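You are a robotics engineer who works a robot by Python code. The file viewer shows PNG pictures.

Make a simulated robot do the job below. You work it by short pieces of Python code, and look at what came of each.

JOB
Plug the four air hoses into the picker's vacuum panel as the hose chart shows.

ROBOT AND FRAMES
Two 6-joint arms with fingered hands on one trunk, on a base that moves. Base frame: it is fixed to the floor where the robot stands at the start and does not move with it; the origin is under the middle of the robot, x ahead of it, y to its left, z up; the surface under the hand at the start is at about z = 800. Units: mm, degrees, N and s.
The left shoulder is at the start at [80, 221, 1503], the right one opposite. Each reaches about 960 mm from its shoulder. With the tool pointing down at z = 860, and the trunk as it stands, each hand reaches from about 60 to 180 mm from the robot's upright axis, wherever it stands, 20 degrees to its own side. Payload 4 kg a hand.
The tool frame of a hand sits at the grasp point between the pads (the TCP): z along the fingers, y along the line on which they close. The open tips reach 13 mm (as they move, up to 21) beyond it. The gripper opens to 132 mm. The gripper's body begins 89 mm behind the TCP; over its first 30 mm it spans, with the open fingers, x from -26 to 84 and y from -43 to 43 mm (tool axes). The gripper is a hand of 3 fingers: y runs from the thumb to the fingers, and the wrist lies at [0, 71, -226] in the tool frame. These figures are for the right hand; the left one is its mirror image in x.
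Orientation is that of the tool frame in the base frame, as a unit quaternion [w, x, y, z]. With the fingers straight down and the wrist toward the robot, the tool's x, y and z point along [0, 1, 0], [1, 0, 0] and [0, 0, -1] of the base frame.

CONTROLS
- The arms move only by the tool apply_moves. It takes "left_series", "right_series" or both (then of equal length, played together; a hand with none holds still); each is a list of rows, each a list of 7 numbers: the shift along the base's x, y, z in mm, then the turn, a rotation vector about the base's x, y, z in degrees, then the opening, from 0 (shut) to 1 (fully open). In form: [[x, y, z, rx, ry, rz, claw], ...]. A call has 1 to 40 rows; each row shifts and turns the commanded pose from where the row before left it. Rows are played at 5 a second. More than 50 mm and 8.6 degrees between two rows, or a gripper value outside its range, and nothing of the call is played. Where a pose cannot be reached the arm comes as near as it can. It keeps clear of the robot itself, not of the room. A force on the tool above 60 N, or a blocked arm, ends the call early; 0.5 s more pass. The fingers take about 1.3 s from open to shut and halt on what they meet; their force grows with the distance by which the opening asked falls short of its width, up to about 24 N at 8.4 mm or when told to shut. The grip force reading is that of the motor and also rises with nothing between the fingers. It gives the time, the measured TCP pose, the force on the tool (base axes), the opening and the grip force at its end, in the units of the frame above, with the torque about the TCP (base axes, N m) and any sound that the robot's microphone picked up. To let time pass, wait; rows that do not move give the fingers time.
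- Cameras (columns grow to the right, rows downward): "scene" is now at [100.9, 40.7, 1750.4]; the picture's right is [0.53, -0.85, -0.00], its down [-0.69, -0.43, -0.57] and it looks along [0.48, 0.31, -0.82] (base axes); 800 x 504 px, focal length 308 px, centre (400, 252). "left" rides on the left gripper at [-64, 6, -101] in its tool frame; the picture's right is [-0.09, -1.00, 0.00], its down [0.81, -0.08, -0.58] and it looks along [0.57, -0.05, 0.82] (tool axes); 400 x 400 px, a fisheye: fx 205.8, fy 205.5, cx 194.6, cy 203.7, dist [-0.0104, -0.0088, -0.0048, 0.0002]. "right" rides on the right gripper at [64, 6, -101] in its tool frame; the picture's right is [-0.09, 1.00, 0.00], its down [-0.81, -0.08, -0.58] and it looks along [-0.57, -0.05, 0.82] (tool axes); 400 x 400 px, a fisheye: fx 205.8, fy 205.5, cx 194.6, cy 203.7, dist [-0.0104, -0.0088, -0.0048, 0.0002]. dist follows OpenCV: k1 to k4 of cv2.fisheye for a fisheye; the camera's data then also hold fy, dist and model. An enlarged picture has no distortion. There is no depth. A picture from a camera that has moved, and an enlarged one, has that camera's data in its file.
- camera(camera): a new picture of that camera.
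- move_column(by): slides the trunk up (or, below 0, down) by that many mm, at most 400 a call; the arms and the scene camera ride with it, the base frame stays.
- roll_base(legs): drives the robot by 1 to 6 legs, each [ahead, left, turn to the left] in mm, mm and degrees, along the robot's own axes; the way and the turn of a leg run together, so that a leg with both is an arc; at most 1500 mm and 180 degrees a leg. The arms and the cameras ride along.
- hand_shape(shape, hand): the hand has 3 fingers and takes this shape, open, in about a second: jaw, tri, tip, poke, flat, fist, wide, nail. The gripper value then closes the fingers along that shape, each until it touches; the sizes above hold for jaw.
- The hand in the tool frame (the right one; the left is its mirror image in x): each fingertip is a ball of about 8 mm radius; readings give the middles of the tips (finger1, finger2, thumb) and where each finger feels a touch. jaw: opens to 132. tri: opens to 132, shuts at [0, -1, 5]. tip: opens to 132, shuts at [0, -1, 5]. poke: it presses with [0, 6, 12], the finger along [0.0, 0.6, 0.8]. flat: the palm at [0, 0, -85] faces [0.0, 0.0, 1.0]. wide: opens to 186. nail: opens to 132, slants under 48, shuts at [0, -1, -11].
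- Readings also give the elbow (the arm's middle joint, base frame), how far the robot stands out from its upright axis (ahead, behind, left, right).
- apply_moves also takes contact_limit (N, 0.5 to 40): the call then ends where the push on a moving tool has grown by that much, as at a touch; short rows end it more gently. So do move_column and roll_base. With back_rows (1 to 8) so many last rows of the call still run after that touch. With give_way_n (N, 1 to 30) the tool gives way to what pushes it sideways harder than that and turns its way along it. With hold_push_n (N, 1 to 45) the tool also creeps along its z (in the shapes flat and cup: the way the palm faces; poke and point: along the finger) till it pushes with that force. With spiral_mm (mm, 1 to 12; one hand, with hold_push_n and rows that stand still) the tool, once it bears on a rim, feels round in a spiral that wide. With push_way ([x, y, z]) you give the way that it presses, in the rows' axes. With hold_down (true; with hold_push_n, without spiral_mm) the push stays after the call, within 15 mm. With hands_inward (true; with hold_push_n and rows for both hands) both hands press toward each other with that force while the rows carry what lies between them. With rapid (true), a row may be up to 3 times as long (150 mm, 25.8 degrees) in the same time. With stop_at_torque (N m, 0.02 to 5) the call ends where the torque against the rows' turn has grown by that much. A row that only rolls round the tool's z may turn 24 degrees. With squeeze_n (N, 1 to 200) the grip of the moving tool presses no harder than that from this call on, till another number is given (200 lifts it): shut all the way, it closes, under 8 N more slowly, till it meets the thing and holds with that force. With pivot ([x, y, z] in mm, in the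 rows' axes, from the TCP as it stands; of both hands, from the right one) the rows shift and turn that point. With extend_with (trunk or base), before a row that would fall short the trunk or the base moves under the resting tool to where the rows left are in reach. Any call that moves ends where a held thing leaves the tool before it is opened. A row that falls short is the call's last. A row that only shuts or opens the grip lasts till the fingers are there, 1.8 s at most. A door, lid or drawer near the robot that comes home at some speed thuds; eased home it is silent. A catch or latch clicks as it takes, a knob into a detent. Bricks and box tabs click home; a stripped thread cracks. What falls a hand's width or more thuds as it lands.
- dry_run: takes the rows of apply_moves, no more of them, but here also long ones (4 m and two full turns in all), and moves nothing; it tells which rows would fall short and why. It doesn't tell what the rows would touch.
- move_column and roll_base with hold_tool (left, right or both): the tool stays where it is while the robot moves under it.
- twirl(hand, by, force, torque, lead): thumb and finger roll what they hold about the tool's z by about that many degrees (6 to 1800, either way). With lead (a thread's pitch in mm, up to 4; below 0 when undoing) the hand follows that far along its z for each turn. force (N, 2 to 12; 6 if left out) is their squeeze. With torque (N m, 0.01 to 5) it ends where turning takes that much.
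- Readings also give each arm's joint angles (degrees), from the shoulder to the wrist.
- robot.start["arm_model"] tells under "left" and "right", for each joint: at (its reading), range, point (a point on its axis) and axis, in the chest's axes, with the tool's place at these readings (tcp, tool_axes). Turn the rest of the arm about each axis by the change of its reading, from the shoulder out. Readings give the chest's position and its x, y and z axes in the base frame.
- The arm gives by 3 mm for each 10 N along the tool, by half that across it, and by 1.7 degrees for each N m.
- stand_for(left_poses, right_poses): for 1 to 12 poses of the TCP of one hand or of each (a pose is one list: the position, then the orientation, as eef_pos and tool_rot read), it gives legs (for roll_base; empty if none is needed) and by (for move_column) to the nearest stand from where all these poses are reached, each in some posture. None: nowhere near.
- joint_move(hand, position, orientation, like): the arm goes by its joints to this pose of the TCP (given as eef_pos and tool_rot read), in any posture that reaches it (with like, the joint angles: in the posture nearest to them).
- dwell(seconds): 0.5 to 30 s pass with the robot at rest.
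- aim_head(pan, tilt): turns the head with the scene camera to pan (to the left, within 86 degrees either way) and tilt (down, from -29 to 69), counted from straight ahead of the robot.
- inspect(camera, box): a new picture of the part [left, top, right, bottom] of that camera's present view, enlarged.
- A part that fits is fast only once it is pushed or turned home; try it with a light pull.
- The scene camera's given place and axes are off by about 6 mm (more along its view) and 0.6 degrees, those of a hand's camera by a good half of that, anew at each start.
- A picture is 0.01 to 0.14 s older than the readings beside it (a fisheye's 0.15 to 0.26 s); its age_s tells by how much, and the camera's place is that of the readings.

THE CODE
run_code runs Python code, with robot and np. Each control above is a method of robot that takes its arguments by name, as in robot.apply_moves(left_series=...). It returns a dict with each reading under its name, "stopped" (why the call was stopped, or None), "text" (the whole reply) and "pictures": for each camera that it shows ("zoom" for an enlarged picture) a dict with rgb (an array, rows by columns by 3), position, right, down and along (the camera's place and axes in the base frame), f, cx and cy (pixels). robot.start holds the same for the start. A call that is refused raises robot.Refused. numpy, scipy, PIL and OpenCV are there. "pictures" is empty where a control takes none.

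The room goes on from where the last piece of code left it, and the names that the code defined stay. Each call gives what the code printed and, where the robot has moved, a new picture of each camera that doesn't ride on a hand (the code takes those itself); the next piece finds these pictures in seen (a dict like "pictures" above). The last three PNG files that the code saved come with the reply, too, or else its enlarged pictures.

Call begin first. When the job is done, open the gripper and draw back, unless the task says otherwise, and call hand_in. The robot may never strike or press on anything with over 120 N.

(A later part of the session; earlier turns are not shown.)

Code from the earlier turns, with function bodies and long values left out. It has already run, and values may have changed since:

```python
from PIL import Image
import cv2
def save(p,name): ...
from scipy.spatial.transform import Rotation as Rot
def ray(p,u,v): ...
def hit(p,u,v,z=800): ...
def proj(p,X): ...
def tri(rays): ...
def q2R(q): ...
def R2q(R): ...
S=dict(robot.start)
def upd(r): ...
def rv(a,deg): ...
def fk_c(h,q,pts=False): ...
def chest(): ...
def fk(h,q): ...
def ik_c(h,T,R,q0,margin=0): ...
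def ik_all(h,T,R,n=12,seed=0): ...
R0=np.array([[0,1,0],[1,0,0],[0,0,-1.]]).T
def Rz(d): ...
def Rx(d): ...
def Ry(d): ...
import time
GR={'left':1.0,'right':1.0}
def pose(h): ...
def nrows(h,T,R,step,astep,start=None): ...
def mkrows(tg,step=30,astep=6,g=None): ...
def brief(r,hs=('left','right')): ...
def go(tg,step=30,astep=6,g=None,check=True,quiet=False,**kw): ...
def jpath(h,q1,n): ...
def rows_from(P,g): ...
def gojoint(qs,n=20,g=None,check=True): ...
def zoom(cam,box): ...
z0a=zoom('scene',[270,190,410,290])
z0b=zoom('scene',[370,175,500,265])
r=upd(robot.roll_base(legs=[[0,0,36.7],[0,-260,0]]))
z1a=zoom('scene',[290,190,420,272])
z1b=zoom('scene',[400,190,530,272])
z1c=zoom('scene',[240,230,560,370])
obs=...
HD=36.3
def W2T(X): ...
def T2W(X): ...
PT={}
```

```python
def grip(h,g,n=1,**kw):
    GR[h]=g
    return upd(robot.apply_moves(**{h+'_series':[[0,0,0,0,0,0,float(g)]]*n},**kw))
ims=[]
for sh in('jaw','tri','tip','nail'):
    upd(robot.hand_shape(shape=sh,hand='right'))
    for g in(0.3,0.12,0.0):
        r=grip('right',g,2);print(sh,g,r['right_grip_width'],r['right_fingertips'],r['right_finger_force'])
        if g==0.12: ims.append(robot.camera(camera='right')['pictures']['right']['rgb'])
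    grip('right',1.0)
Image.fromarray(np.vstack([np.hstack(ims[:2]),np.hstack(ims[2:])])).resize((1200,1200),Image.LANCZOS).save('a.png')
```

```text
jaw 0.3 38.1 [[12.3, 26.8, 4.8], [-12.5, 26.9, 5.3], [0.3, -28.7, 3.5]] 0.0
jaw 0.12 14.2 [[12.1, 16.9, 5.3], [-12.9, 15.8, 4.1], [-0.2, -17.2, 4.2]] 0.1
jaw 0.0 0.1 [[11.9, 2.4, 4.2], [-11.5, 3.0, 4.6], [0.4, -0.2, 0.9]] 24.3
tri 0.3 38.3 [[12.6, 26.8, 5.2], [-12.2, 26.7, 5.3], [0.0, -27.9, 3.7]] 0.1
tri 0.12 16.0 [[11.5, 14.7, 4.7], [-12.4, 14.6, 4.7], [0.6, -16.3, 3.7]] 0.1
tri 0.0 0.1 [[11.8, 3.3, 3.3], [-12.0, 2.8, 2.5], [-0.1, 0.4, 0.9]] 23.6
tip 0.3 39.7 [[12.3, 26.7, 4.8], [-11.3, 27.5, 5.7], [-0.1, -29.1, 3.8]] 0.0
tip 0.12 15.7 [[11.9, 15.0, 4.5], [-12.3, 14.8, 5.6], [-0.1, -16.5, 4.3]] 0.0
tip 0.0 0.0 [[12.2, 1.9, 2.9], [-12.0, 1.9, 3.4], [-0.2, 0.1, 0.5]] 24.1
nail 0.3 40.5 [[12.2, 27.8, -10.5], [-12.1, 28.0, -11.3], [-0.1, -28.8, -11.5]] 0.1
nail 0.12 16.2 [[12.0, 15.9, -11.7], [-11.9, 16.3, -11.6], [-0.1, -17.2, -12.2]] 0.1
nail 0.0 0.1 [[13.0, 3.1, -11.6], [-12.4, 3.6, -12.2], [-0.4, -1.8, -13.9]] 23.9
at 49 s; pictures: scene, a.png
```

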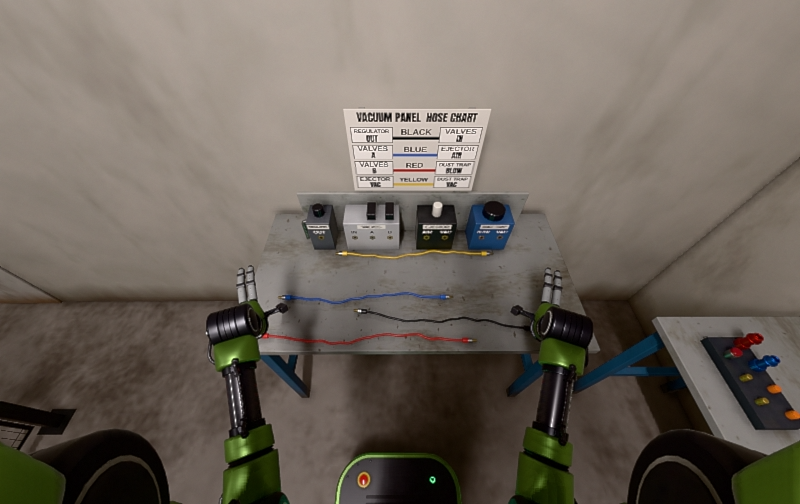

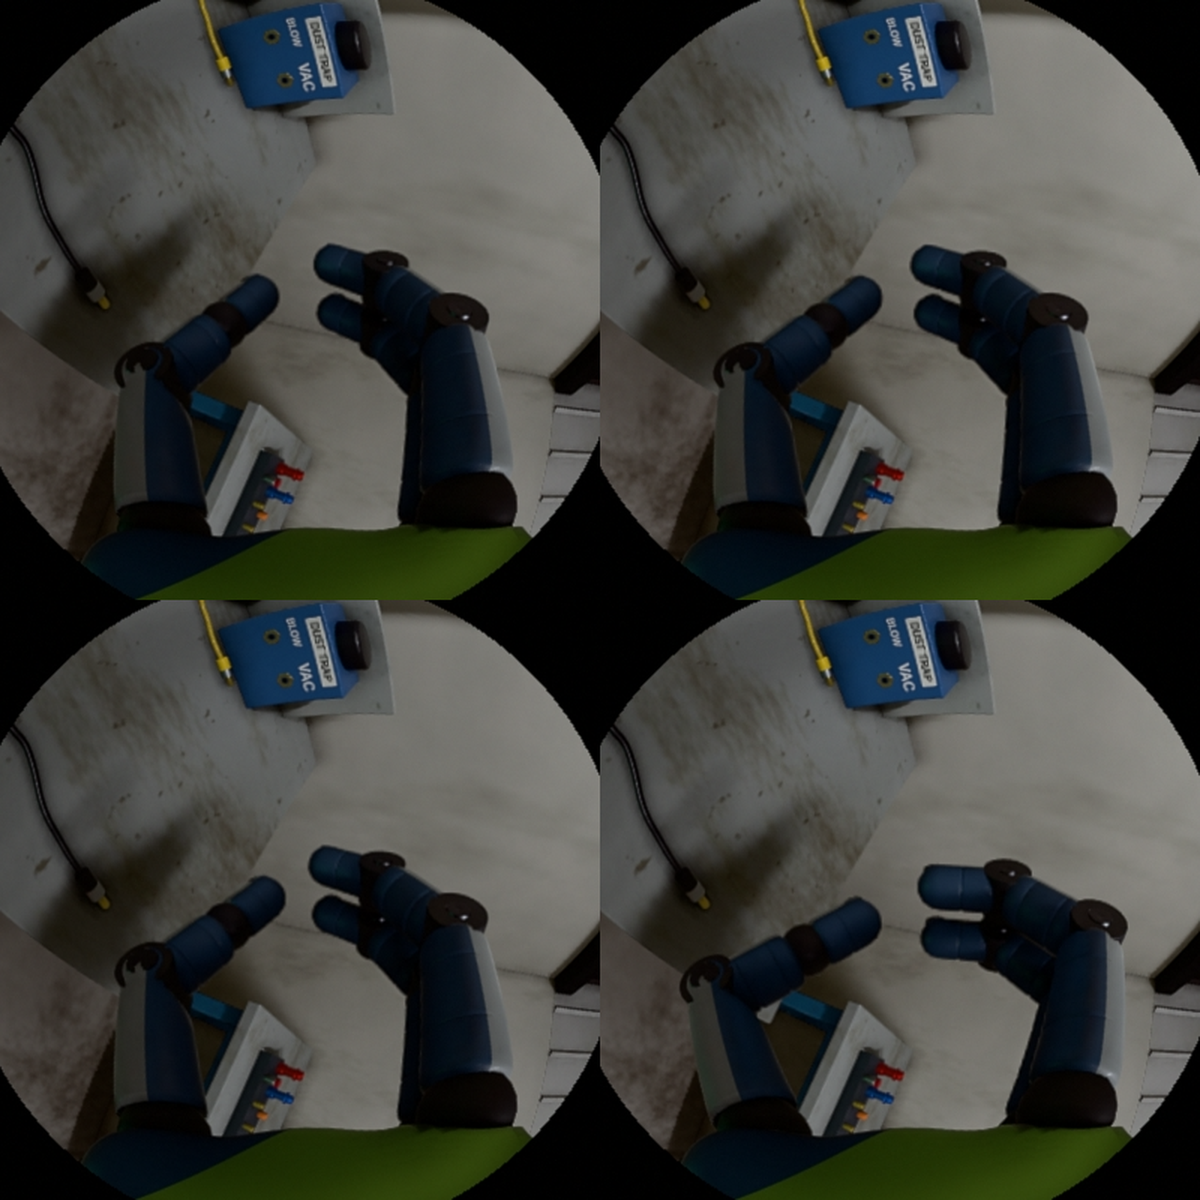

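```python
upd(robot.hand_shape(shape='jaw',hand='right'));GR['right']=1.0
# analytic-ish scan: continuation in yaw
t0=time.time()
for zc in (1585,1500,1400,1300):
  for rad in (300,380,460,540,620,700):
    T=np.array([74+rad,-221,812-zc]);s=''
    res={}
    for y0,rng_ in((90,range(90,-1,-15)),(90,range(90,181,15)),(-90,range(-90,1,15)),(-90,range(-90,-181,-15))):
        q=[0,20,0,70,-40*np.sign(y0),-90,-80*np.sign(y0)]
        for yaw in rng_:
            q1,e=ik_c('right',T,Rz(yaw)@R0,q,margin=2)
            if e<1: q=q1;res[yaw]=q1
    print(zc,rad,' '.join(f'{y}:{int(res[y][3])}/{int(res[y][5])}' for y in sorted(res)))
print(time.time()-t0)
```

```text
1585 300 -165:80/-29 -150:79/-39 -135:78/-50 -120:76/-61 -105:73/-71 -90:70/-80 -75:67/-87 -60:65/-94 -45:62/-98 -30:60/-102 -15:59/-104 0:59/-105 15:59/-104 30:60/-102 45:62/-98 60:65/-94 75:67/-87 90:70/-80 105:73/-71 120:76/-61 135:78/-50 150:79/-39 165:80/-29
1585 380 -165:70/-30 -150:68/-38 -135:66/-48 -120:63/-59 -105:59/-68 -90:55/-76 -75:50/-83 -60:45/-89 -45:41/-92 -30:36/-95 -15:33/-96 0:32/-96 15:33/-96 30:36/-95 45:41/-92 60:45/-89 75:50/-83 90:55/-76 105:59/-68 120:63/-59 135:66/-48 150:68/-38 165:70/-30
1585 460 -165:53/-27 -150:51/-35 -135:48/-44 -120:42/-54 -105:34/-61 -90:21/-66 90:21/-66 105:34/-61 120:42/-54 135:48/-44 150:51/-35 165:53/-27
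1585 540 
1585 620 
1585 700 
1500 300 -165:100/-42 -150:99/-51 -135:97/-61 -120:96/-72 -105:93/-82 -90:91/-92 -75:88/-100 -60:86/-107 60:86/-107 75:88/-100 90:91/-92 105:93/-82 120:96/-72 135:97/-61 150:99/-51 165:100/-42
1500 380 -165:90/-44 -150:89/-51 -135:87/-60 -120:85/-71 -105:82/-80 -90:78/-89 -75:75/-98 -60:72/-105 -45:69/-110 45:69/-110 60:72/-105 75:75/-98 90:78/-89 105:82/-80 120:85/-71 135:87/-60 150:89/-51 165:90/-44
1500 460 -165:77/-43 -150:76/-50 -135:73/-58 -120:70/-68 -105:65/-77 -90:61/-85 -75:55/-93 -60:50/-99 -45:45/-103 -30:41/-106 -15:38/-107 0:37/-108 15:38/-107 30:41/-106 45:45/-103 60:50/-99 75:55/-93 90:61/-85 105:65/-77 120:70/-68 135:73/-58 150:76/-50 165:77/-43
1500 540 -165:59/-39 -150:56/-45 -135:52/-53 -120:47/-61 -105:39/-69 -90:27/-74 90:27/-74 105:39/-69 120:47/-61 135:52/-53 150:56/-45 165:59/-39
1500 620 -165:17/-22 165:17/-22
1500 700 
1400 300 -165:118/-58 -150:117/-65 -135:116/-74 -120:114/-85 -105:112/-95 -90:109/-104 90:109/-105 105:112/-95 120:114/-85 135:116/-74 150:117/-65 165:118/-58
1400 380 -165:109/-60 -150:107/-66 -135:105/-74 -120:103/-84 -105:100/-93 -90:97/-103 -75:94/-111 75:94/-111 90:97/-103 105:100/-93 120:103/-84 135:105/-74 150:107/-66 165:109/-60
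1400 460 -165:96/-60 -150:95/-65 -135:92/-73 -120:89/-81 -105:86/-90 -90:82/-99 -75:78/-107 75:78/-107 90:82/-99 105:86/-90 120:89/-81 135:92/-73 150:95/-65 165:96/-60
1400 540 -165:80/-56 -150:79/-61 -135:76/-69 -120:72/-77 -105:67/-85 -90:61/-93 -75:55/-101 -60:49/-107 -45:43/-111 45:43/-111 60:49/-107 75:55/-101 90:61/-93 105:67/-85 120:72/-77 135:76/-69 150:79/-61 165:80/-56
1400 620 -90:12/-75 90:12/-75
1400 700 
1300 300 -165:134/-75 -150:133/-81 -135:131/-89 -120:129/-98 -105:126/-108 105:126/-108 120:129/-98 135:131/-89 150:133/-81 165:134/-75
1300 380 -165:123/-77 -150:122/-82 -135:120/-89 -120:117/-97 -105:114/-106 105:114/-106 120:117/-97 135:120/-89 150:122/-82 165:123/-77
1300 460 -165:110/-76 -150:109/-80 -135:106/-87 -120:103/-94 -105:100/-103 -90:96/-111 90:96/-111 105:100/-103 120:103/-94 135:106/-87 150:109/-80 165:110/-76
1300 540 -165:95/-72 -150:93/-76 -135:90/-82 -120:87/-90 -105:82/-98 -90:78/-106 90:78/-106 105:82/-98 120:87/-90 135:90/-82 150:93/-76 165:95/-72
1300 620 -165:76/-66 -150:74/-70 -135:70/-76 -120:65/-83 -105:59/-90 -90:52/-97 -75:43/-103 -60:33/-108 -45:12/-105 45:12/-105 60:33/-108 75:43/-103 90:52/-97 105:59/-90 120:65/-83 135:70/-76 150:74/-70 165:76/-66
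1300 700 -165:48/-54 -150:45/-58 -135:37/-63 -120:23/-67 120:23/-67 135:37/-63 150:45/-58 165:48/-54
28.87610912322998
at 50 s; pictures: scene
```

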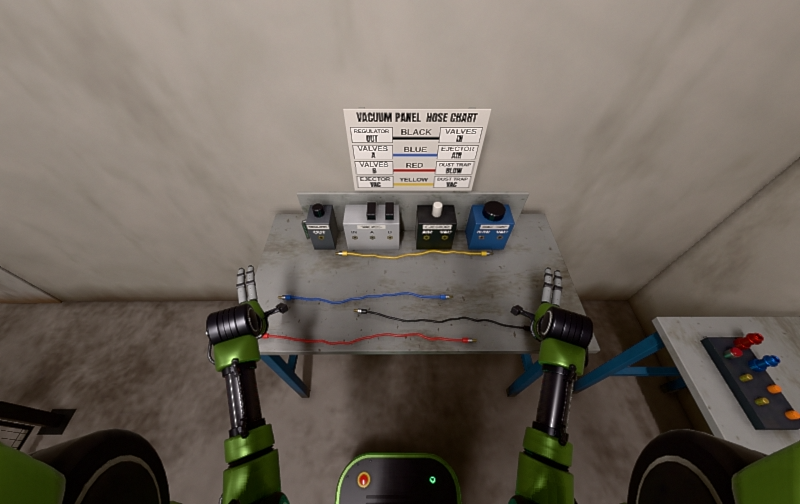

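```python
r=upd(robot.move_column(by=70));print(r['trunk travel left (down, up)'],r['chest position'])
def RT(h,yaw,tilt=0):
    # table-frame yaw; tilt leans the hand back from the plug tip
    s=1 if h=='right' else -1
    return Rz(HD)@Rz(yaw)@R0@Ry(-s*tilt)
def ikw(h,T,R,q0=None,margin=0):
    c,A=chest(); q0=S[h+'_joint angles'] if q0 is None else q0
    Tm,Rm=fk(h,S[h+'_joint angles']); off=np.array(S[h+'_eef_pos'])-Tm
    return ik_c(h,A.T@(np.array(T)-off-c),A.T@R,q0,margin)
qs={}
for h,v,yaw in(('left',30,-60),('right',-560,60)):
    q,e=ikw(h,T2W([470,v,930]),RT(h,yaw));print(h,q,e);qs[h]=q
    P=jpath(h,q,8);print([np.round(W2T(p[0])).tolist() for p in P])
```

```text
[-825.0, 15.0] [155.3, -210.7, 1571.3]
left [   1.79    7.09    0.     81.09  -36.11 -106.47  -66.46] 1.227602503060039e-13
[[537.0, 123.0, 1087.0], [541.0, 107.0, 1058.0], [541.0, 92.0, 1029.0], [536.0, 78.0, 1003.0], [527.0, 65.0, 980.0], [515.0, 54.0, 960.0], [500.0, 45.0, 945.0], [483.0, 37.0, 935.0], [466.0, 31.0, 931.0]]
right [   1.91    7.26    0.     81.07  -36.3  -106.28  -67.  ] 5.280813384606452e-13
[[530.0, -651.0, 1089.0], [535.0, -636.0, 1060.0], [535.0, -621.0, 1031.0], [531.0, -607.0, 1005.0], [524.0, -594.0, 981.0], [512.0, -583.0, 961.0], [498.0, -574.0, 946.0], [482.0, -566.0, 936.0], [465.0, -560.0, 932.0]]
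at 52 s; pictures: scene
```

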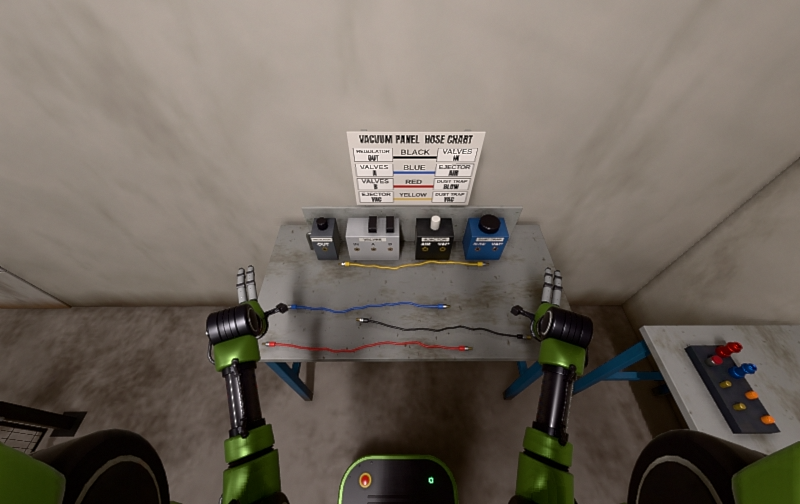

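```python
zH=zoom('scene',[240,230,560,370])
r=gojoint(qs,20,g={'left':0.35,'right':0.35})
def cam(c): return robot.camera(camera=c)['pictures'][c]
def both(name='a.png'):
    a=cam('left');b=cam('right')
    Image.fromarray(np.hstack([a['rgb'],b['rgb']])).resize((1600,800),Image.LANCZOS).save(name);return a,b
a,b=both();save(zH,'b.png')
```

```text
left [[360.0, 417.0, 1087.0], [381.0, 394.0, 1029.0], [387.0, 365.0, 980.0], [377.0, 332.0, 945.0], [357.0, 301.0, 931.0]]
right [[812.0, -211.0, 1089.0], [799.0, -184.0, 1031.0], [774.0, -169.0, 981.0], [741.0, -167.0, 946.0], [706.0, -176.0, 932.0]]
left pos [361.2, 302.8, 929.1] F [-0.4, 0.4, -0.4] Tq [-0.02, -0.01, -0.02] w 46.2 gf 0.1 q [2, 7, 0, 81, -36, -106, -66]
right pos [712.3, -175.2, 930.0] F [0.7, 0.6, -0.8] Tq [0.01, -0.05, 0.03] w 46.1 gf 0.1 q [2, 7, 0, 81, -37, -106, -67]
at 56 s; pictures: scene, a.png, b.png
```

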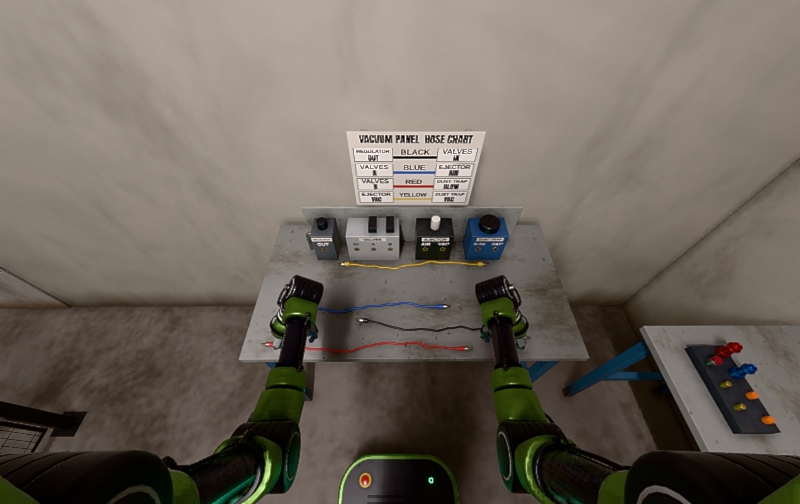

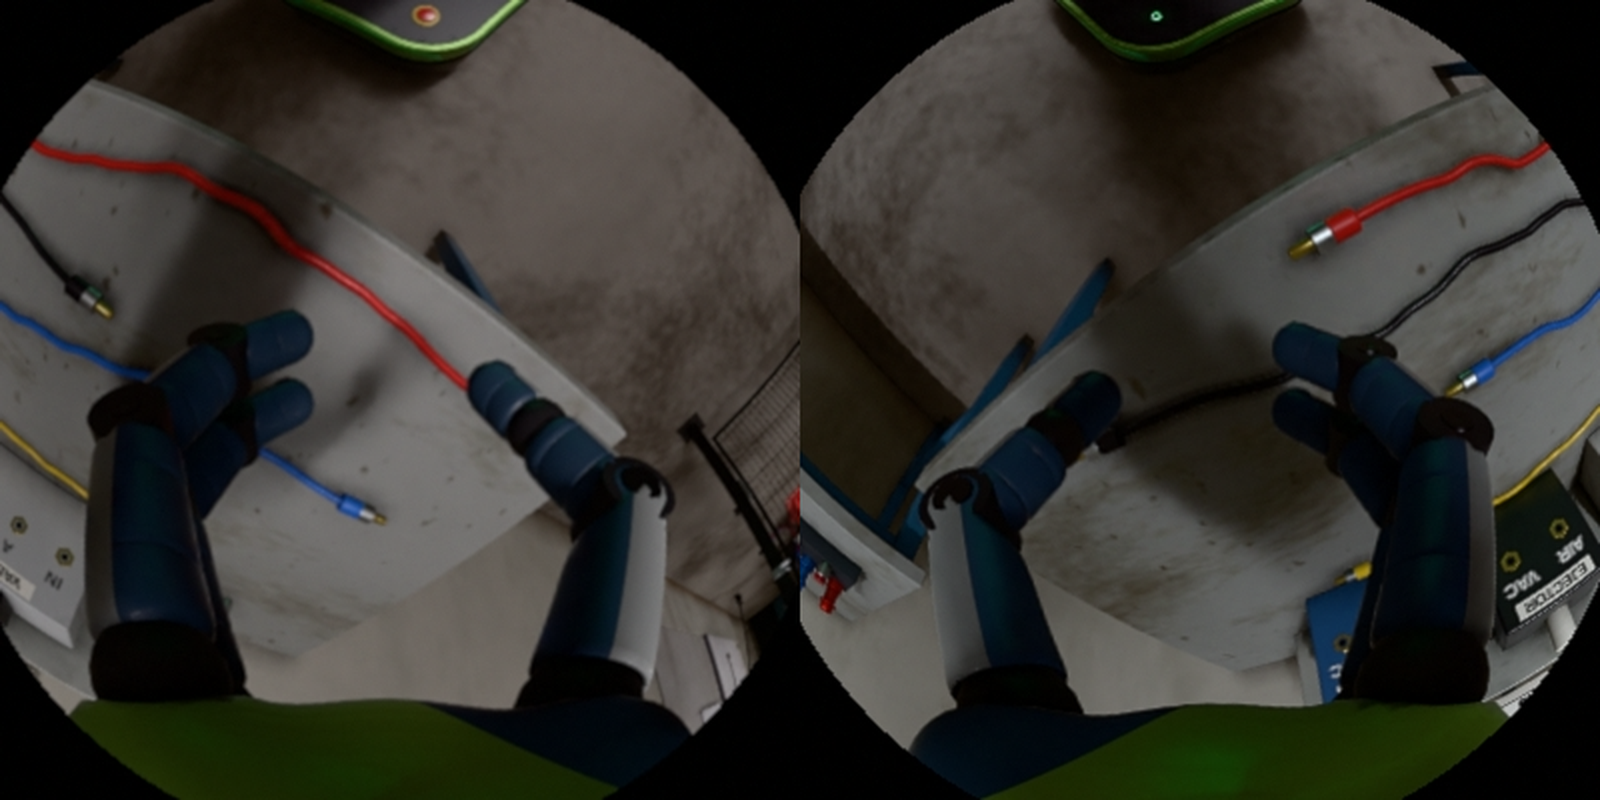

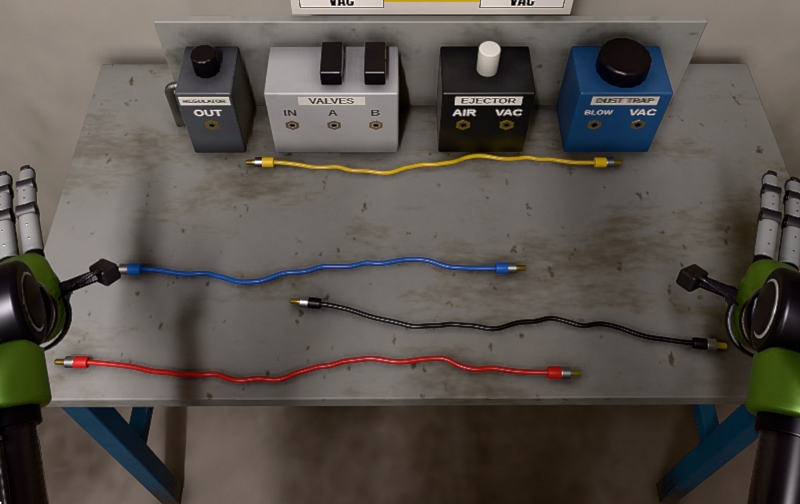

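```python
q,e=ikw('right',T2W([450,-480,930]),RT('right',-80),q0=[0,7,0,81,36,-100,70]);print(q,e)
P=jpath('right',q,8);print([np.round(W2T(p[0])).tolist() for p in P])
r=gojoint({'right':q},28)
b=cam('right');Image.fromarray(b['rgb']).resize((1000,1000),Image.LANCZOS).save('a.png')
```

```text
[   9.45    1.12    0.     88.48   38.24 -102.23   74.49] 3.044685313852441e-13
[[466.0, -562.0, 931.0], [487.0, -548.0, 924.0], [502.0, -539.0, 922.0], [510.0, -534.0, 922.0], [511.0, -531.0, 922.0], [503.0, -527.0, 922.0], [489.0, -517.0, 922.0], [469.0, -502.0, 924.0], [446.0, -479.0, 931.0]]
right [[709.0, -177.0, 931.0], [724.0, -137.0, 922.0], [726.0, -126.0, 922.0], [700.0, -128.0, 922.0], [643.0, -122.0, 931.0]]
right pos [645.0, -119.3, 929.6] F [0.6, 0.7, 0.6] Tq [-0.02, -0.04, -0.02] w 46.1 gf 0.1 q [9, 1, 0, 88, 38, -102, 74]
at 62 s; pictures: scene, a.png
```

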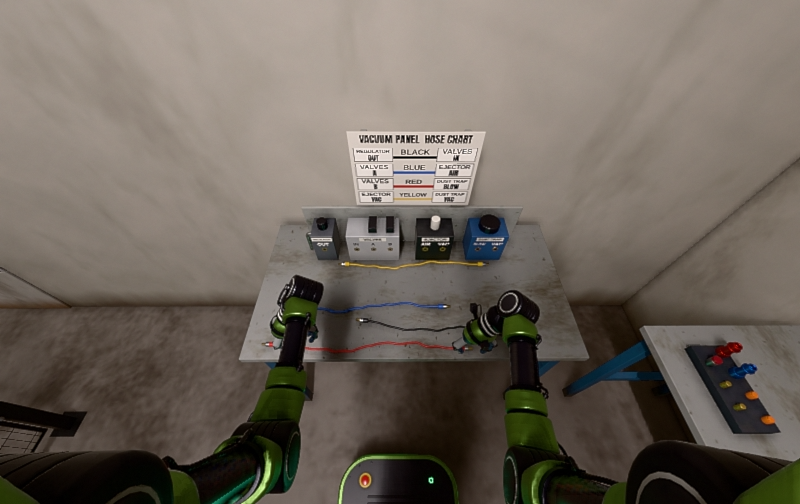

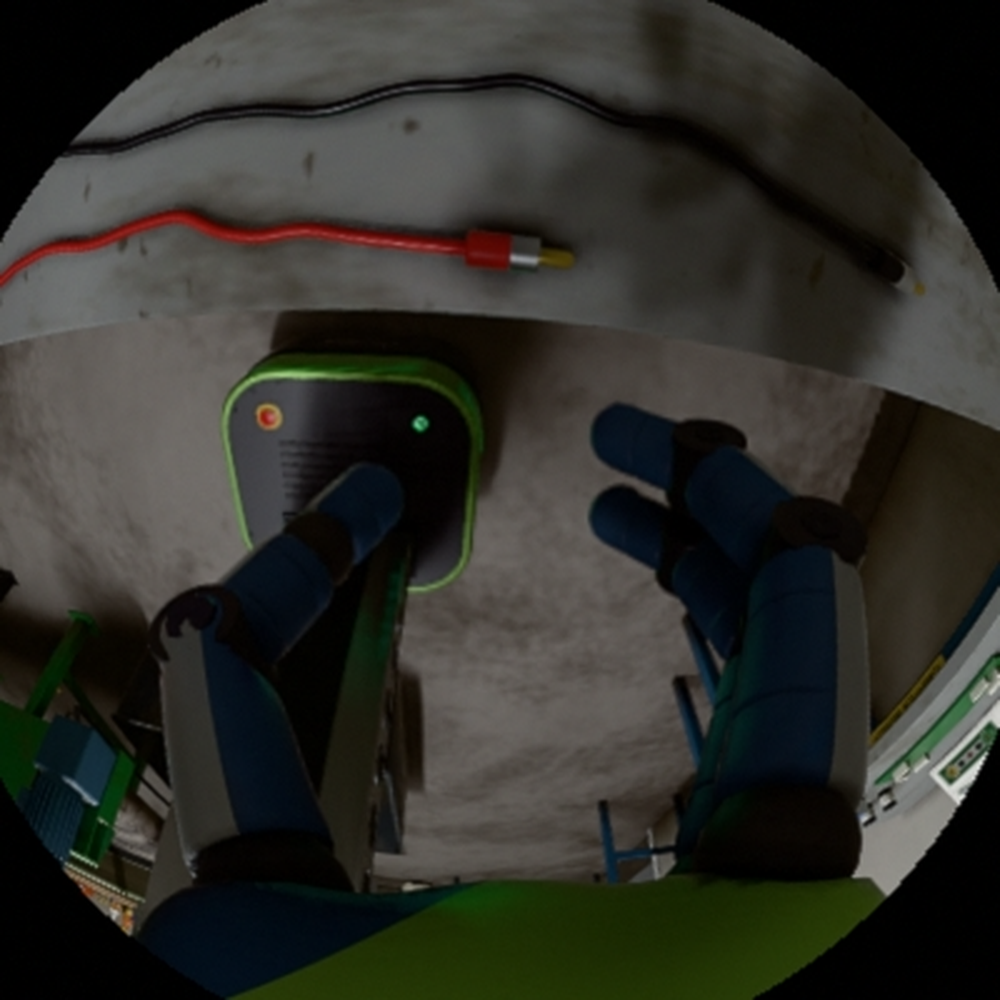

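```python
zr=zoom('right',[175,68,242,135]);save(zr,'a.png');print({k:v for k,v in zr.items() if k!='rgb'},zr['rgb'].shape)
print('feet',W2T(hit(z1c,165,495,0)),W2T(hit(z1c,680,492,0)),'tops',W2T(hit(z1c,75,390,770)),W2T(hit(z1c,718,388,770)))
for uv in[(225,400),(478,420),(350,372),(410,545),(440,590)]: print(W2T(hit(b,uv[0]*.4,uv[1]*.4,250)))
zs=zoom('scene',[250,350,580,470]);save(zs,'b.png')
```

```text
{'position': array([ 694. ,  -77.8, 1031.7]), 'right': array([ 0.66, -0.76, -0.  ]), 'down': array([-0.62, -0.54,  0.58]), 'along': array([-0.44, -0.38, -0.82]), 'f': 878.4, 'cx': 126.6, 'cy': 705.6, 'age_s': 0.198} (400, 400, 3)
feet [503.07 231.89   0.  ] [ 506.08 -856.95    0.  ] tops [455.97 153.19 770.  ] [ 456.38 -673.32  770.  ]
[164.43 -32.18 250.  ]
[ 145.47 -487.85  250.  ]
[ 219.86 -272.48  250.  ]
[-133.99 -373.25  250.  ]
[-252.23 -435.57  250.  ]
at 62 s; pictures: a.png, b.png
```

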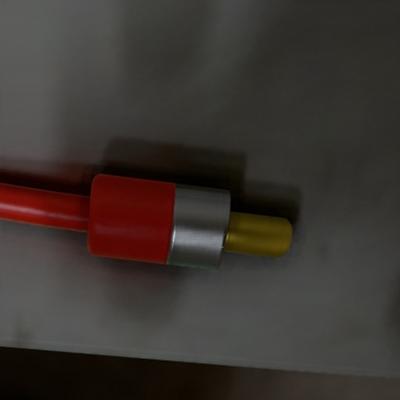

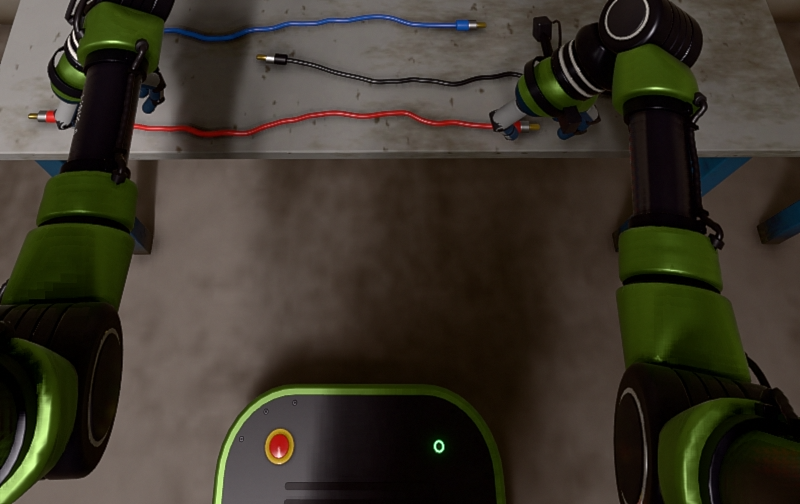

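```python
P={n:W2T(hit(zr,u,v,808)) for n,(u,v) in dict(rear=(89,214),b=(170,223),front=(226,231),tip=(293,238)).items()}
for n in P: print(n,P[n],np.linalg.norm(P[n]-P['rear']))
def width(p,a,b,X):
    o,d1=ray(p,*a);o,d2=ray(p,*b);return np.linalg.norm(X-o)*np.arccos(d1@d2)
print('sleeve',width(zr,(135,178),(128,260),T2W(P['b'])),'silver',width(zr,(205,187),(196,267),T2W(P['b'])),'stem',width(zr,(262,214),(258,254),T2W(P['tip'])),'hose',width(zr,(62,192),(58,228),T2W(P['rear'])))
print(W2T(hit(zH,555,372,808)))
```

```text
rear [ 489.44 -466.7   808.  ] 0.0
b [ 489.14 -484.93  808.  ] 18.23409305913329
front [ 488.58 -497.69  808.  ] 31.008381529700728
tip [ 488.41 -513.02  808.  ] 46.335275436171415
sleeve 16.164285733209855 silver 15.8383221725996 stem 8.013094473145989 hose 7.07556725483343
[ 489.76 -473.01  808.  ]
at 62 s; pictures: none, as the robot has not moved
```

```python
qR,e=ikw('right',T2W([440,-560,930]),RT('right',90),q0=[0,7,0,81,-36,-100,-70]);print(qR,e)
qL,e=ikw('left',T2W([440,30,930]),RT('left',-90),q0=[0,7,0,81,-36,-100,-70]);print(qL,e)
r=gojoint({'right':qR,'left':qL},32)
def where(): 
    x,y,hd=S['robot x, y, heading'];return W2T([x,y,0])[:2],hd-HD
def drive(u,v,hd=0,**kw):
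    p,h0=where();d=Rz(-h0)@np.array([u-p[0],v-p[1],0]);legs=[[float(d[0]),float(d[1]),0]]
    if abs(hd-h0)>1.0: legs.append([0,0,float(hd-h0)])
    r=upd(robot.roll_base(legs=legs,**kw));print('robot',where(),r['stopped'],W2T(r['left_eef_pos']),W2T(r['right_eef_pos']));return r
r=drive(230,-265)
r=upd(robot.move_column(by=-40))
upd(robot.aim_head(pan=0,tilt=62));a,b=both()
```

```text
[  0.64  -3.05   0.    92.9  -40.01 -89.42 -90.63] 6.5028300237957055e-12
[  0.52  -3.26   0.    93.14 -39.98 -89.8  -90.24] 7.651027876980817e-12
right [[642.0, -121.0, 930.0], [703.0, -119.0, 924.0], [720.0, -109.0, 929.0], [702.0, -127.0, 925.0], [683.0, -193.0, 931.0]]
left [[358.0, 301.0, 930.0], [353.0, 296.0, 928.0], [348.0, 291.0, 928.0], [341.0, 287.0, 929.0], [334.0, 283.0, 931.0]]
right pos [685.6, -191.9, 932.3] F [-0.1, -0.3, 0.2] Tq [0.04, 0.01, 0.0] w 46.1 gf 0.1 q [1, -3, 0, 93, -40, -89, -91]
left pos [337.1, 283.8, 931.5] F [-0.6, 0.2, -0.4] Tq [0.01, 0.05, 0.02] w 46.2 gf 0.1 q [0, -3, 0, 93, -40, -90, -90]
robot (array([ 229.58, -264.31]), -0.09999999999999432) None [667.45  30.1  932.5 ] [ 668.9  -559.47  931.9 ]
at 75 s; pictures: scene, a.png
```

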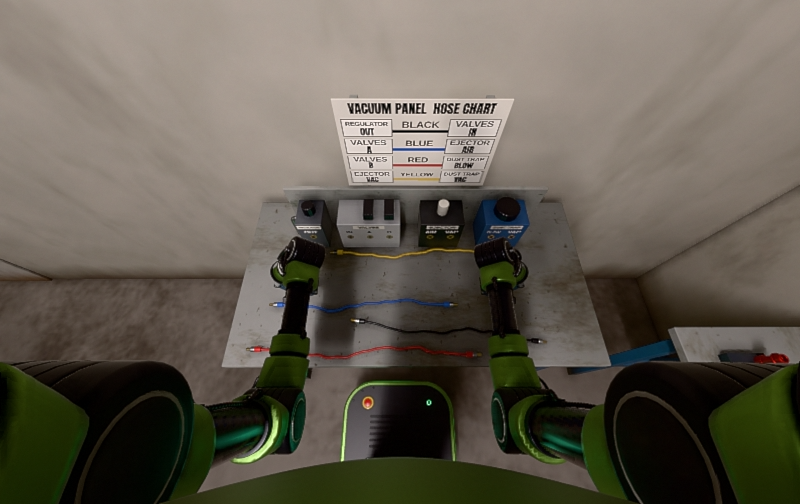

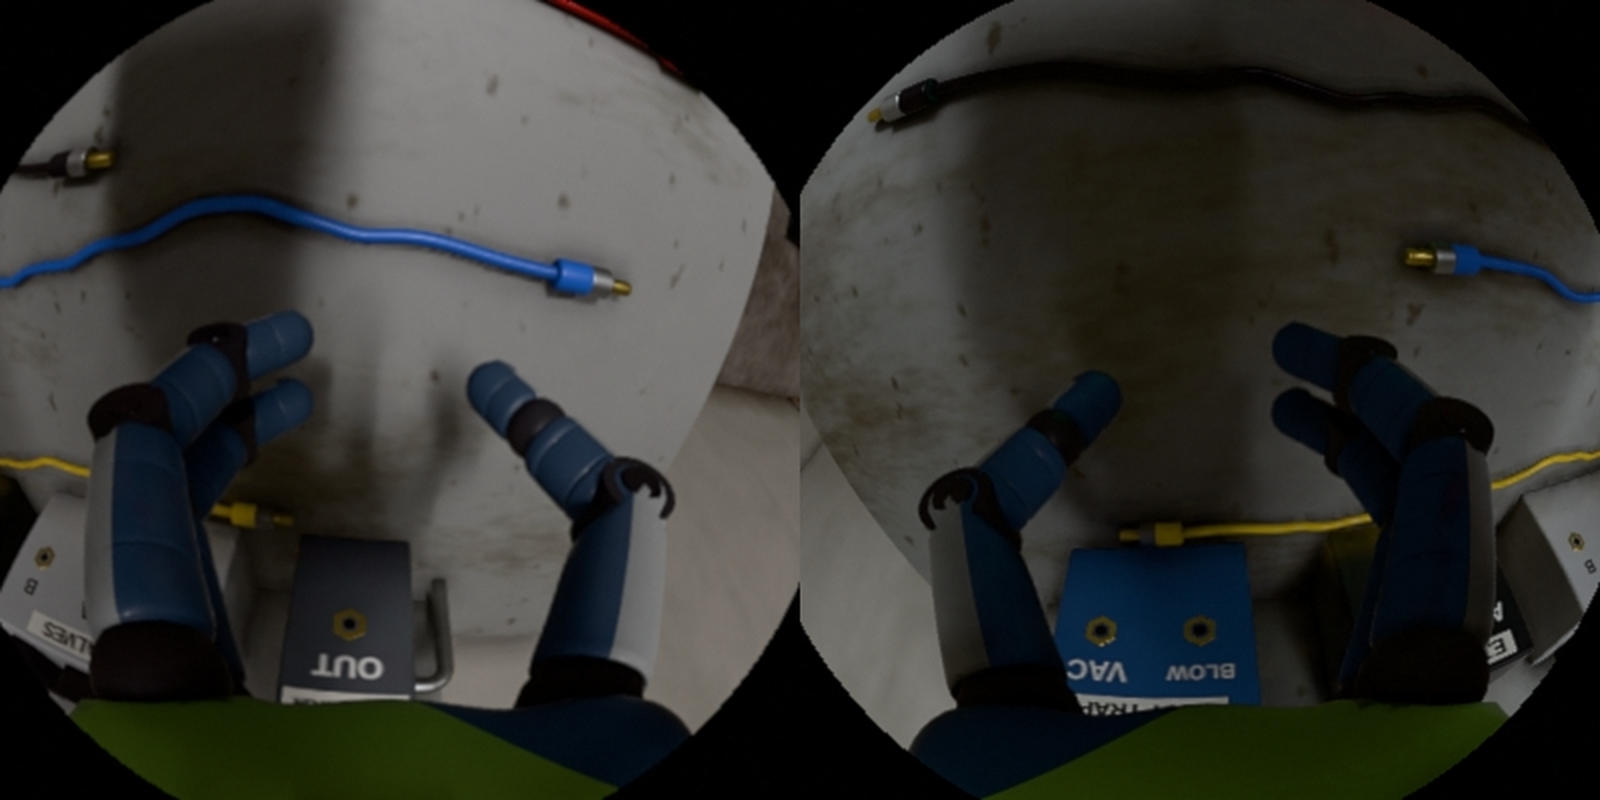

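```python
CAL={'left':np.zeros(6),'right':np.zeros(6),'scene':np.zeros(6)}
def corr(p,c,cal=None):
    cal=CAL[c] if cal is None else cal
    Rc=np.array([p['right'],p['down'],p['along']]).T
    q=dict(p);q['position']=np.array(p['position'])+Rc@cal[:3];R2=Rc@Rot.from_rotvec(np.radians(cal[3:])).as_matrix()
    q['right'],q['down'],q['along']=R2.T;return q
def zoom_at(c,Xw,half=33,full=None):
    full=full or cam(c);uv=proj(corr(full,c),Xw);H,W=full['rgb'].shape[:2]
    hx=half*(W/H)
    u=np.clip(uv[0],hx,W-hx);v=np.clip(uv[1],half,H-half)
    return zoom(c,[u-hx,v-half,u+hx,v+half])
def projN(p,X):
    d=X-p['position'];c=np.stack([d@p['right'],d@p['down'],d@p['along']],-1)
    if p.get('model') and 'fish' in str(p.get('model')):
        r=np.hypot(c[...,0],c[...,1]);th=np.arctan2(r,c[...,2]);k=p['dist'];td=th*(1+k[0]*th**2+k[1]*th**4+k[2]*th**6+k[3]*th**8)
        return p['cx']+p['f']*td*c[...,0]/r,p['cy']+p['fy']*td*c[...,1]/r
    return p['cx']+p['f']*c[...,0]/c[...,2],p['cy']+p.get('fy',p['f'])*c[...,1]/c[...,2]
def rect(p,C,ex,ey,hw,hh,res):
    xs=np.arange(-round(hw/res),round(hw/res)+1)*res;ys=np.arange(-round(hh/res),round(hh/res)+1)*res
    X=C+xs[None,:,None]*ex+ys[:,None,None]*ey
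    u,v=projN(p,X);return cv2.remap(p['rgb'],(u-.5).astype('f4'),(v-.5).astype('f4'),cv2.INTER_LINEAR)
EU,EV,EZ=T2W([1,0,0]),T2W([0,1,0]),np.array([0,0,1.])
PORT={'OUT':[863,33,872],'IN':[863,-95.5,872],'A':[863,-162,872],'B':[863,-228,872],'AIR':[863,-365,872],'EVAC':[863,-434,872],'BLOW':[863,-572,872],'DVAC':[863,-641,872]}
PORT={k:np.array(v,float) for k,v in PORT.items()}
def gain(im):
    m=np.percentile(im,99);return np.clip(im*(235./max(m,20)),0,255).astype('u1')
ims=[]
for c,k in(('left','OUT'),('right','BLOW'),('right','DVAC')):
    z=zoom_at(c,T2W(PORT[k]));ims.append(gain(rect(z,T2W(PORT[k]),-EV,-EZ,20,20,.1)))
Image.fromarray(np.hstack(ims)).save('a.png')
```

```text
at 75 s; pictures: a.png
```

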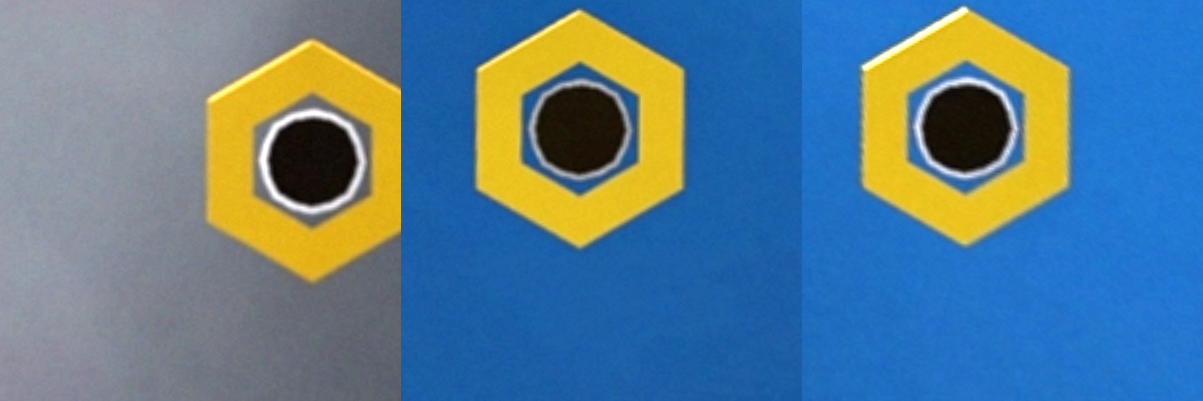

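```python
def find_port(z,Cw,hw=28,res=.15):
    im=rect(z,Cw,-EV,-EZ,hw,hw,res).astype('f4');m=np.percentile(im,99);im/=max(m,20)
    yel=np.clip((im[...,0]+im[...,1])/2-im[...,2],0,1);gray=im.mean(2)
    n=int(10/res);yy,xx=np.mgrid[-n:n+1,-n:n+1]*res;rr=np.hypot(xx,yy)
    ann=((rr>7.2)&(rr<9.8)).astype('f4');disc=(rr<4.2).astype('f4');ring=((rr>4.5)&(rr<5.2)).astype('f4')
    f=lambda a,k:cv2.filter2D(a,-1,k/k.sum(),borderType=cv2.BORDER_CONSTANT)
    sy=f(yel,ann)-f(yel,(rr<5.5).astype('f4'));sd=f(gray,ring)-f(gray,disc);sc=sy+sd
    j,i=np.unravel_index(np.argmax(sc),sc.shape)
    # centroid of the dark disc
    Y,X=np.mgrid[:gray.shape[0],:gray.shape[1]];R=np.hypot(X-i,Y-j)*res
    lo=np.median(gray[R<3]);hi=np.median(gray[(R>4.5)&(R<5.2)]);mk=((gray<(lo+hi)/2)&(R<5.2)).astype('u1')
    nl,lab=cv2.connectedComponents(mk);mk=lab==lab[j,i]
    cx,cy=X[mk].mean(),Y[mk].mean();dia=2*np.sqrt(mk.sum()/np.pi)*res;c0=(gray.shape[0]-1)/2
    Xw=Cw-EV*(cx-c0)*res-EZ*(cy-c0)*res
    return proj(z,Xw),float(sy[j,i]),dia,Xw
OBS=[]
def observe(c,names=None,maxang=58,maxd=420):
    full=cam(c)
    for k in names or PORT:
        X=T2W(PORT[k]);pc=corr(full,c);d=X-pc['position'];dist=np.linalg.norm(d)
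        if np.degrees(np.arccos(d@pc['along']/dist))>maxang or dist>maxd: continue
        z=zoom_at(c,X,half=max(25,min(45,206*36/dist)),full=full)
        try: uv,sy,dia,Xw=find_port(corr(z,c),X)
        except Exception as e: continue
        ok=sy>0.2 and 7.8<dia<10
        print(c,k,round(sy,2),round(dia,1),W2T(Xw)-PORT[k],ok)
        if ok: OBS.append((c,k,{a:b for a,b in z.items() if a!='rgb'},uv))
def goT(tg,**kw):
    return go({h:(T2W(p),R) for h,(p,R) in tg.items()},**kw)
goT({'left':([740,-20,900],RT('left',-90)),'right':([740,-590,900],RT('right',90))},g={'left':.8,'right':.8})
observe('left');observe('right')
goT({'left':([760,-110,880],RT('left',-90,15)),'right':([760,-520,880],RT('right',90,15))})
observe('left');observe('right')
a,b=both()
```

```text
left pos [608.3, 420.9, 899.0] F [-0.2, -0.3, -1.4] Tq [0.0, -0.02, 0.03] w 106.5 gf 0.0 q [-7, 8, 0, 81, -40, -94, -84]
right pos [944.9, -39.6, 898.0] F [0.5, -0.1, 0.0] Tq [0.03, 0.04, -0.01] w 106.4 gf 0.0 q [5, 8, 0, 82, -40, -86, -93]
left OUT 0.71 9.0 [-0.   -8.22  2.81] True
left IN 0.76 9.1 [ 0.   -6.75  2.75] True
left A 0.04 8.9 [  0.    17.92 -14.21] False
left B 0.41 8.8 [ 0.   -5.56  2.71] True
right AIR 0.71 8.5 [ 0.   -4.    7.23] True
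right EVAC 0.0 6.5 [ -0.   -19.28 -20.86] False
right BLOW 0.71 8.8 [0.   0.51 7.84] True
right DVAC 0.73 8.7 [-0.    2.77  7.98] True
left pos [678.6, 361.8, 878.8] F [0.1, 0.7, 0.3] Tq [0.0, 0.01, 0.02] w 107.0 gf 0.2 q [-19, 6, 0, 79, -42, -87, -62]
right pos [921.2, 32.6, 880.0] F [-1.3, -0.8, 0.9] Tq [0.03, 0.01, -0.01] w 106.4 gf 0.0 q [-5, 3, 0, 83, -42, -80, -73]
left OUT 0.25 6.8 [-0.   -6.07  1.95] False
left IN 0.63 9.1 [ 0.   -7.18  2.12] True
left A 0.64 9.1 [ 0.   -6.87  2.19] True
left B 0.02 8.5 [-0.    7.34  9.27] False
left AIR 0.61 8.7 [ 0.   -7.98  2.36] True
right AIR 0.01 6.4 [ 0.   14.69  5.57] False
right EVAC 0.64 8.9 [-0.    2.97  6.81] True
right BLOW 0.72 8.9 [0.   4.19 7.03] True
right DVAC 0.49 8.8 [-0.    5.63  7.08] True
at 78 s; pictures: scene, a.png
```

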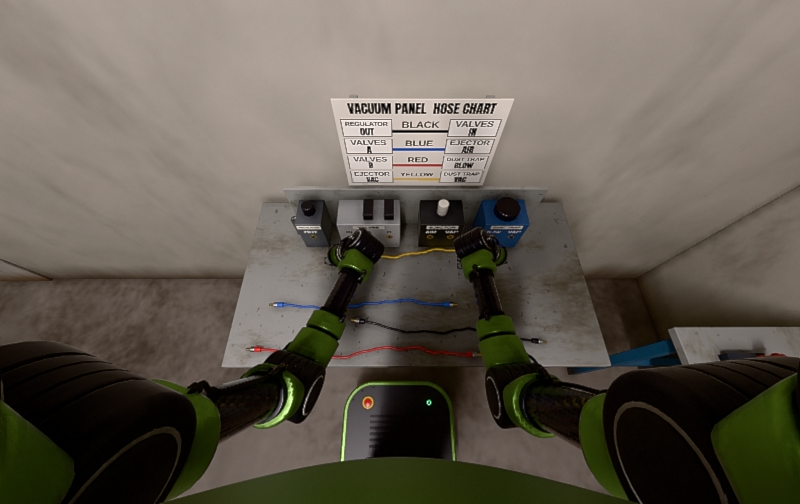

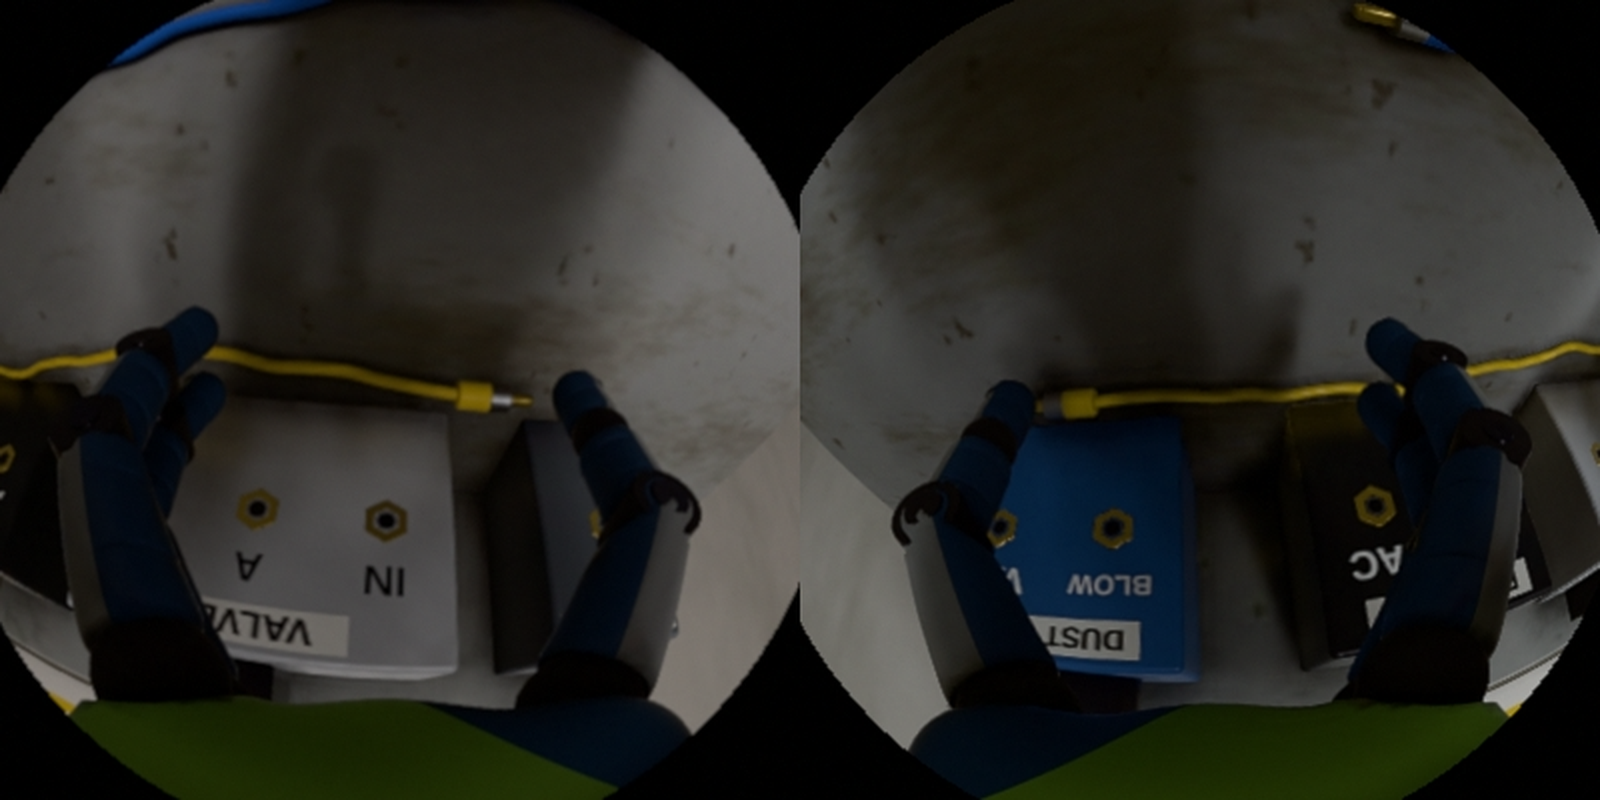

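```python
import io,contextlib
def qobs(c):
    n=len(OBS)
    with contextlib.redirect_stdout(io.StringIO()): observe(c)
    print(c,[o[1] for o in OBS[n:]])
def RR(h,yaw,tilt=0,roll=0): return rv(EU,roll)@RT(h,yaw,tilt)
seq=[(([740,-20,900],-65,20,0),([740,-540,900],65,20,0)),
     (([730,20,890],-125,20,0),([730,-600,890],125,20,0)),
     (([750,-60,940],-90,40,0),([750,-520,940],90,40,0)),
     (([750,-60,880],-90,15,-25),([750,-520,880],90,15,25)),
     (([750,20,880],-90,10,20),([750,-610,880],90,10,-20)),
     (([690,-60,860],-90,10,0),([690,-500,860],90,10,0))]
for L,Rr in seq:
    try:
        goT({'left':(L[0],RR('left',*L[1:])),'right':(Rr[0],RR('right',*Rr[1:]))},quiet=True)
    except RuntimeError: continue
    if S['stopped']: print(S['text']);break
    robot.dwell(seconds=0.5)
    qobs('left');qobs('right')
print(len(OBS))
```

```text
left ['OUT', 'A']
right ['AIR', 'BLOW', 'DVAC']
left ['OUT', 'IN', 'A', 'B']
right ['AIR', 'EVAC', 'BLOW']
left ['OUT', 'IN', 'B', 'AIR']
right ['B', 'AIR', 'EVAC', 'BLOW', 'DVAC']
left ['OUT', 'IN', 'A', 'AIR']
right ['B', 'EVAC', 'BLOW']
left ['OUT', 'A']
right ['EVAC', 'BLOW', 'DVAC']
left ['OUT', 'IN', 'AIR']
right ['B', 'EVAC', 'BLOW']
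51
at 93 s; pictures: scene, 196_zoom.png, 197_zoom.png, 198_zoom.png
```

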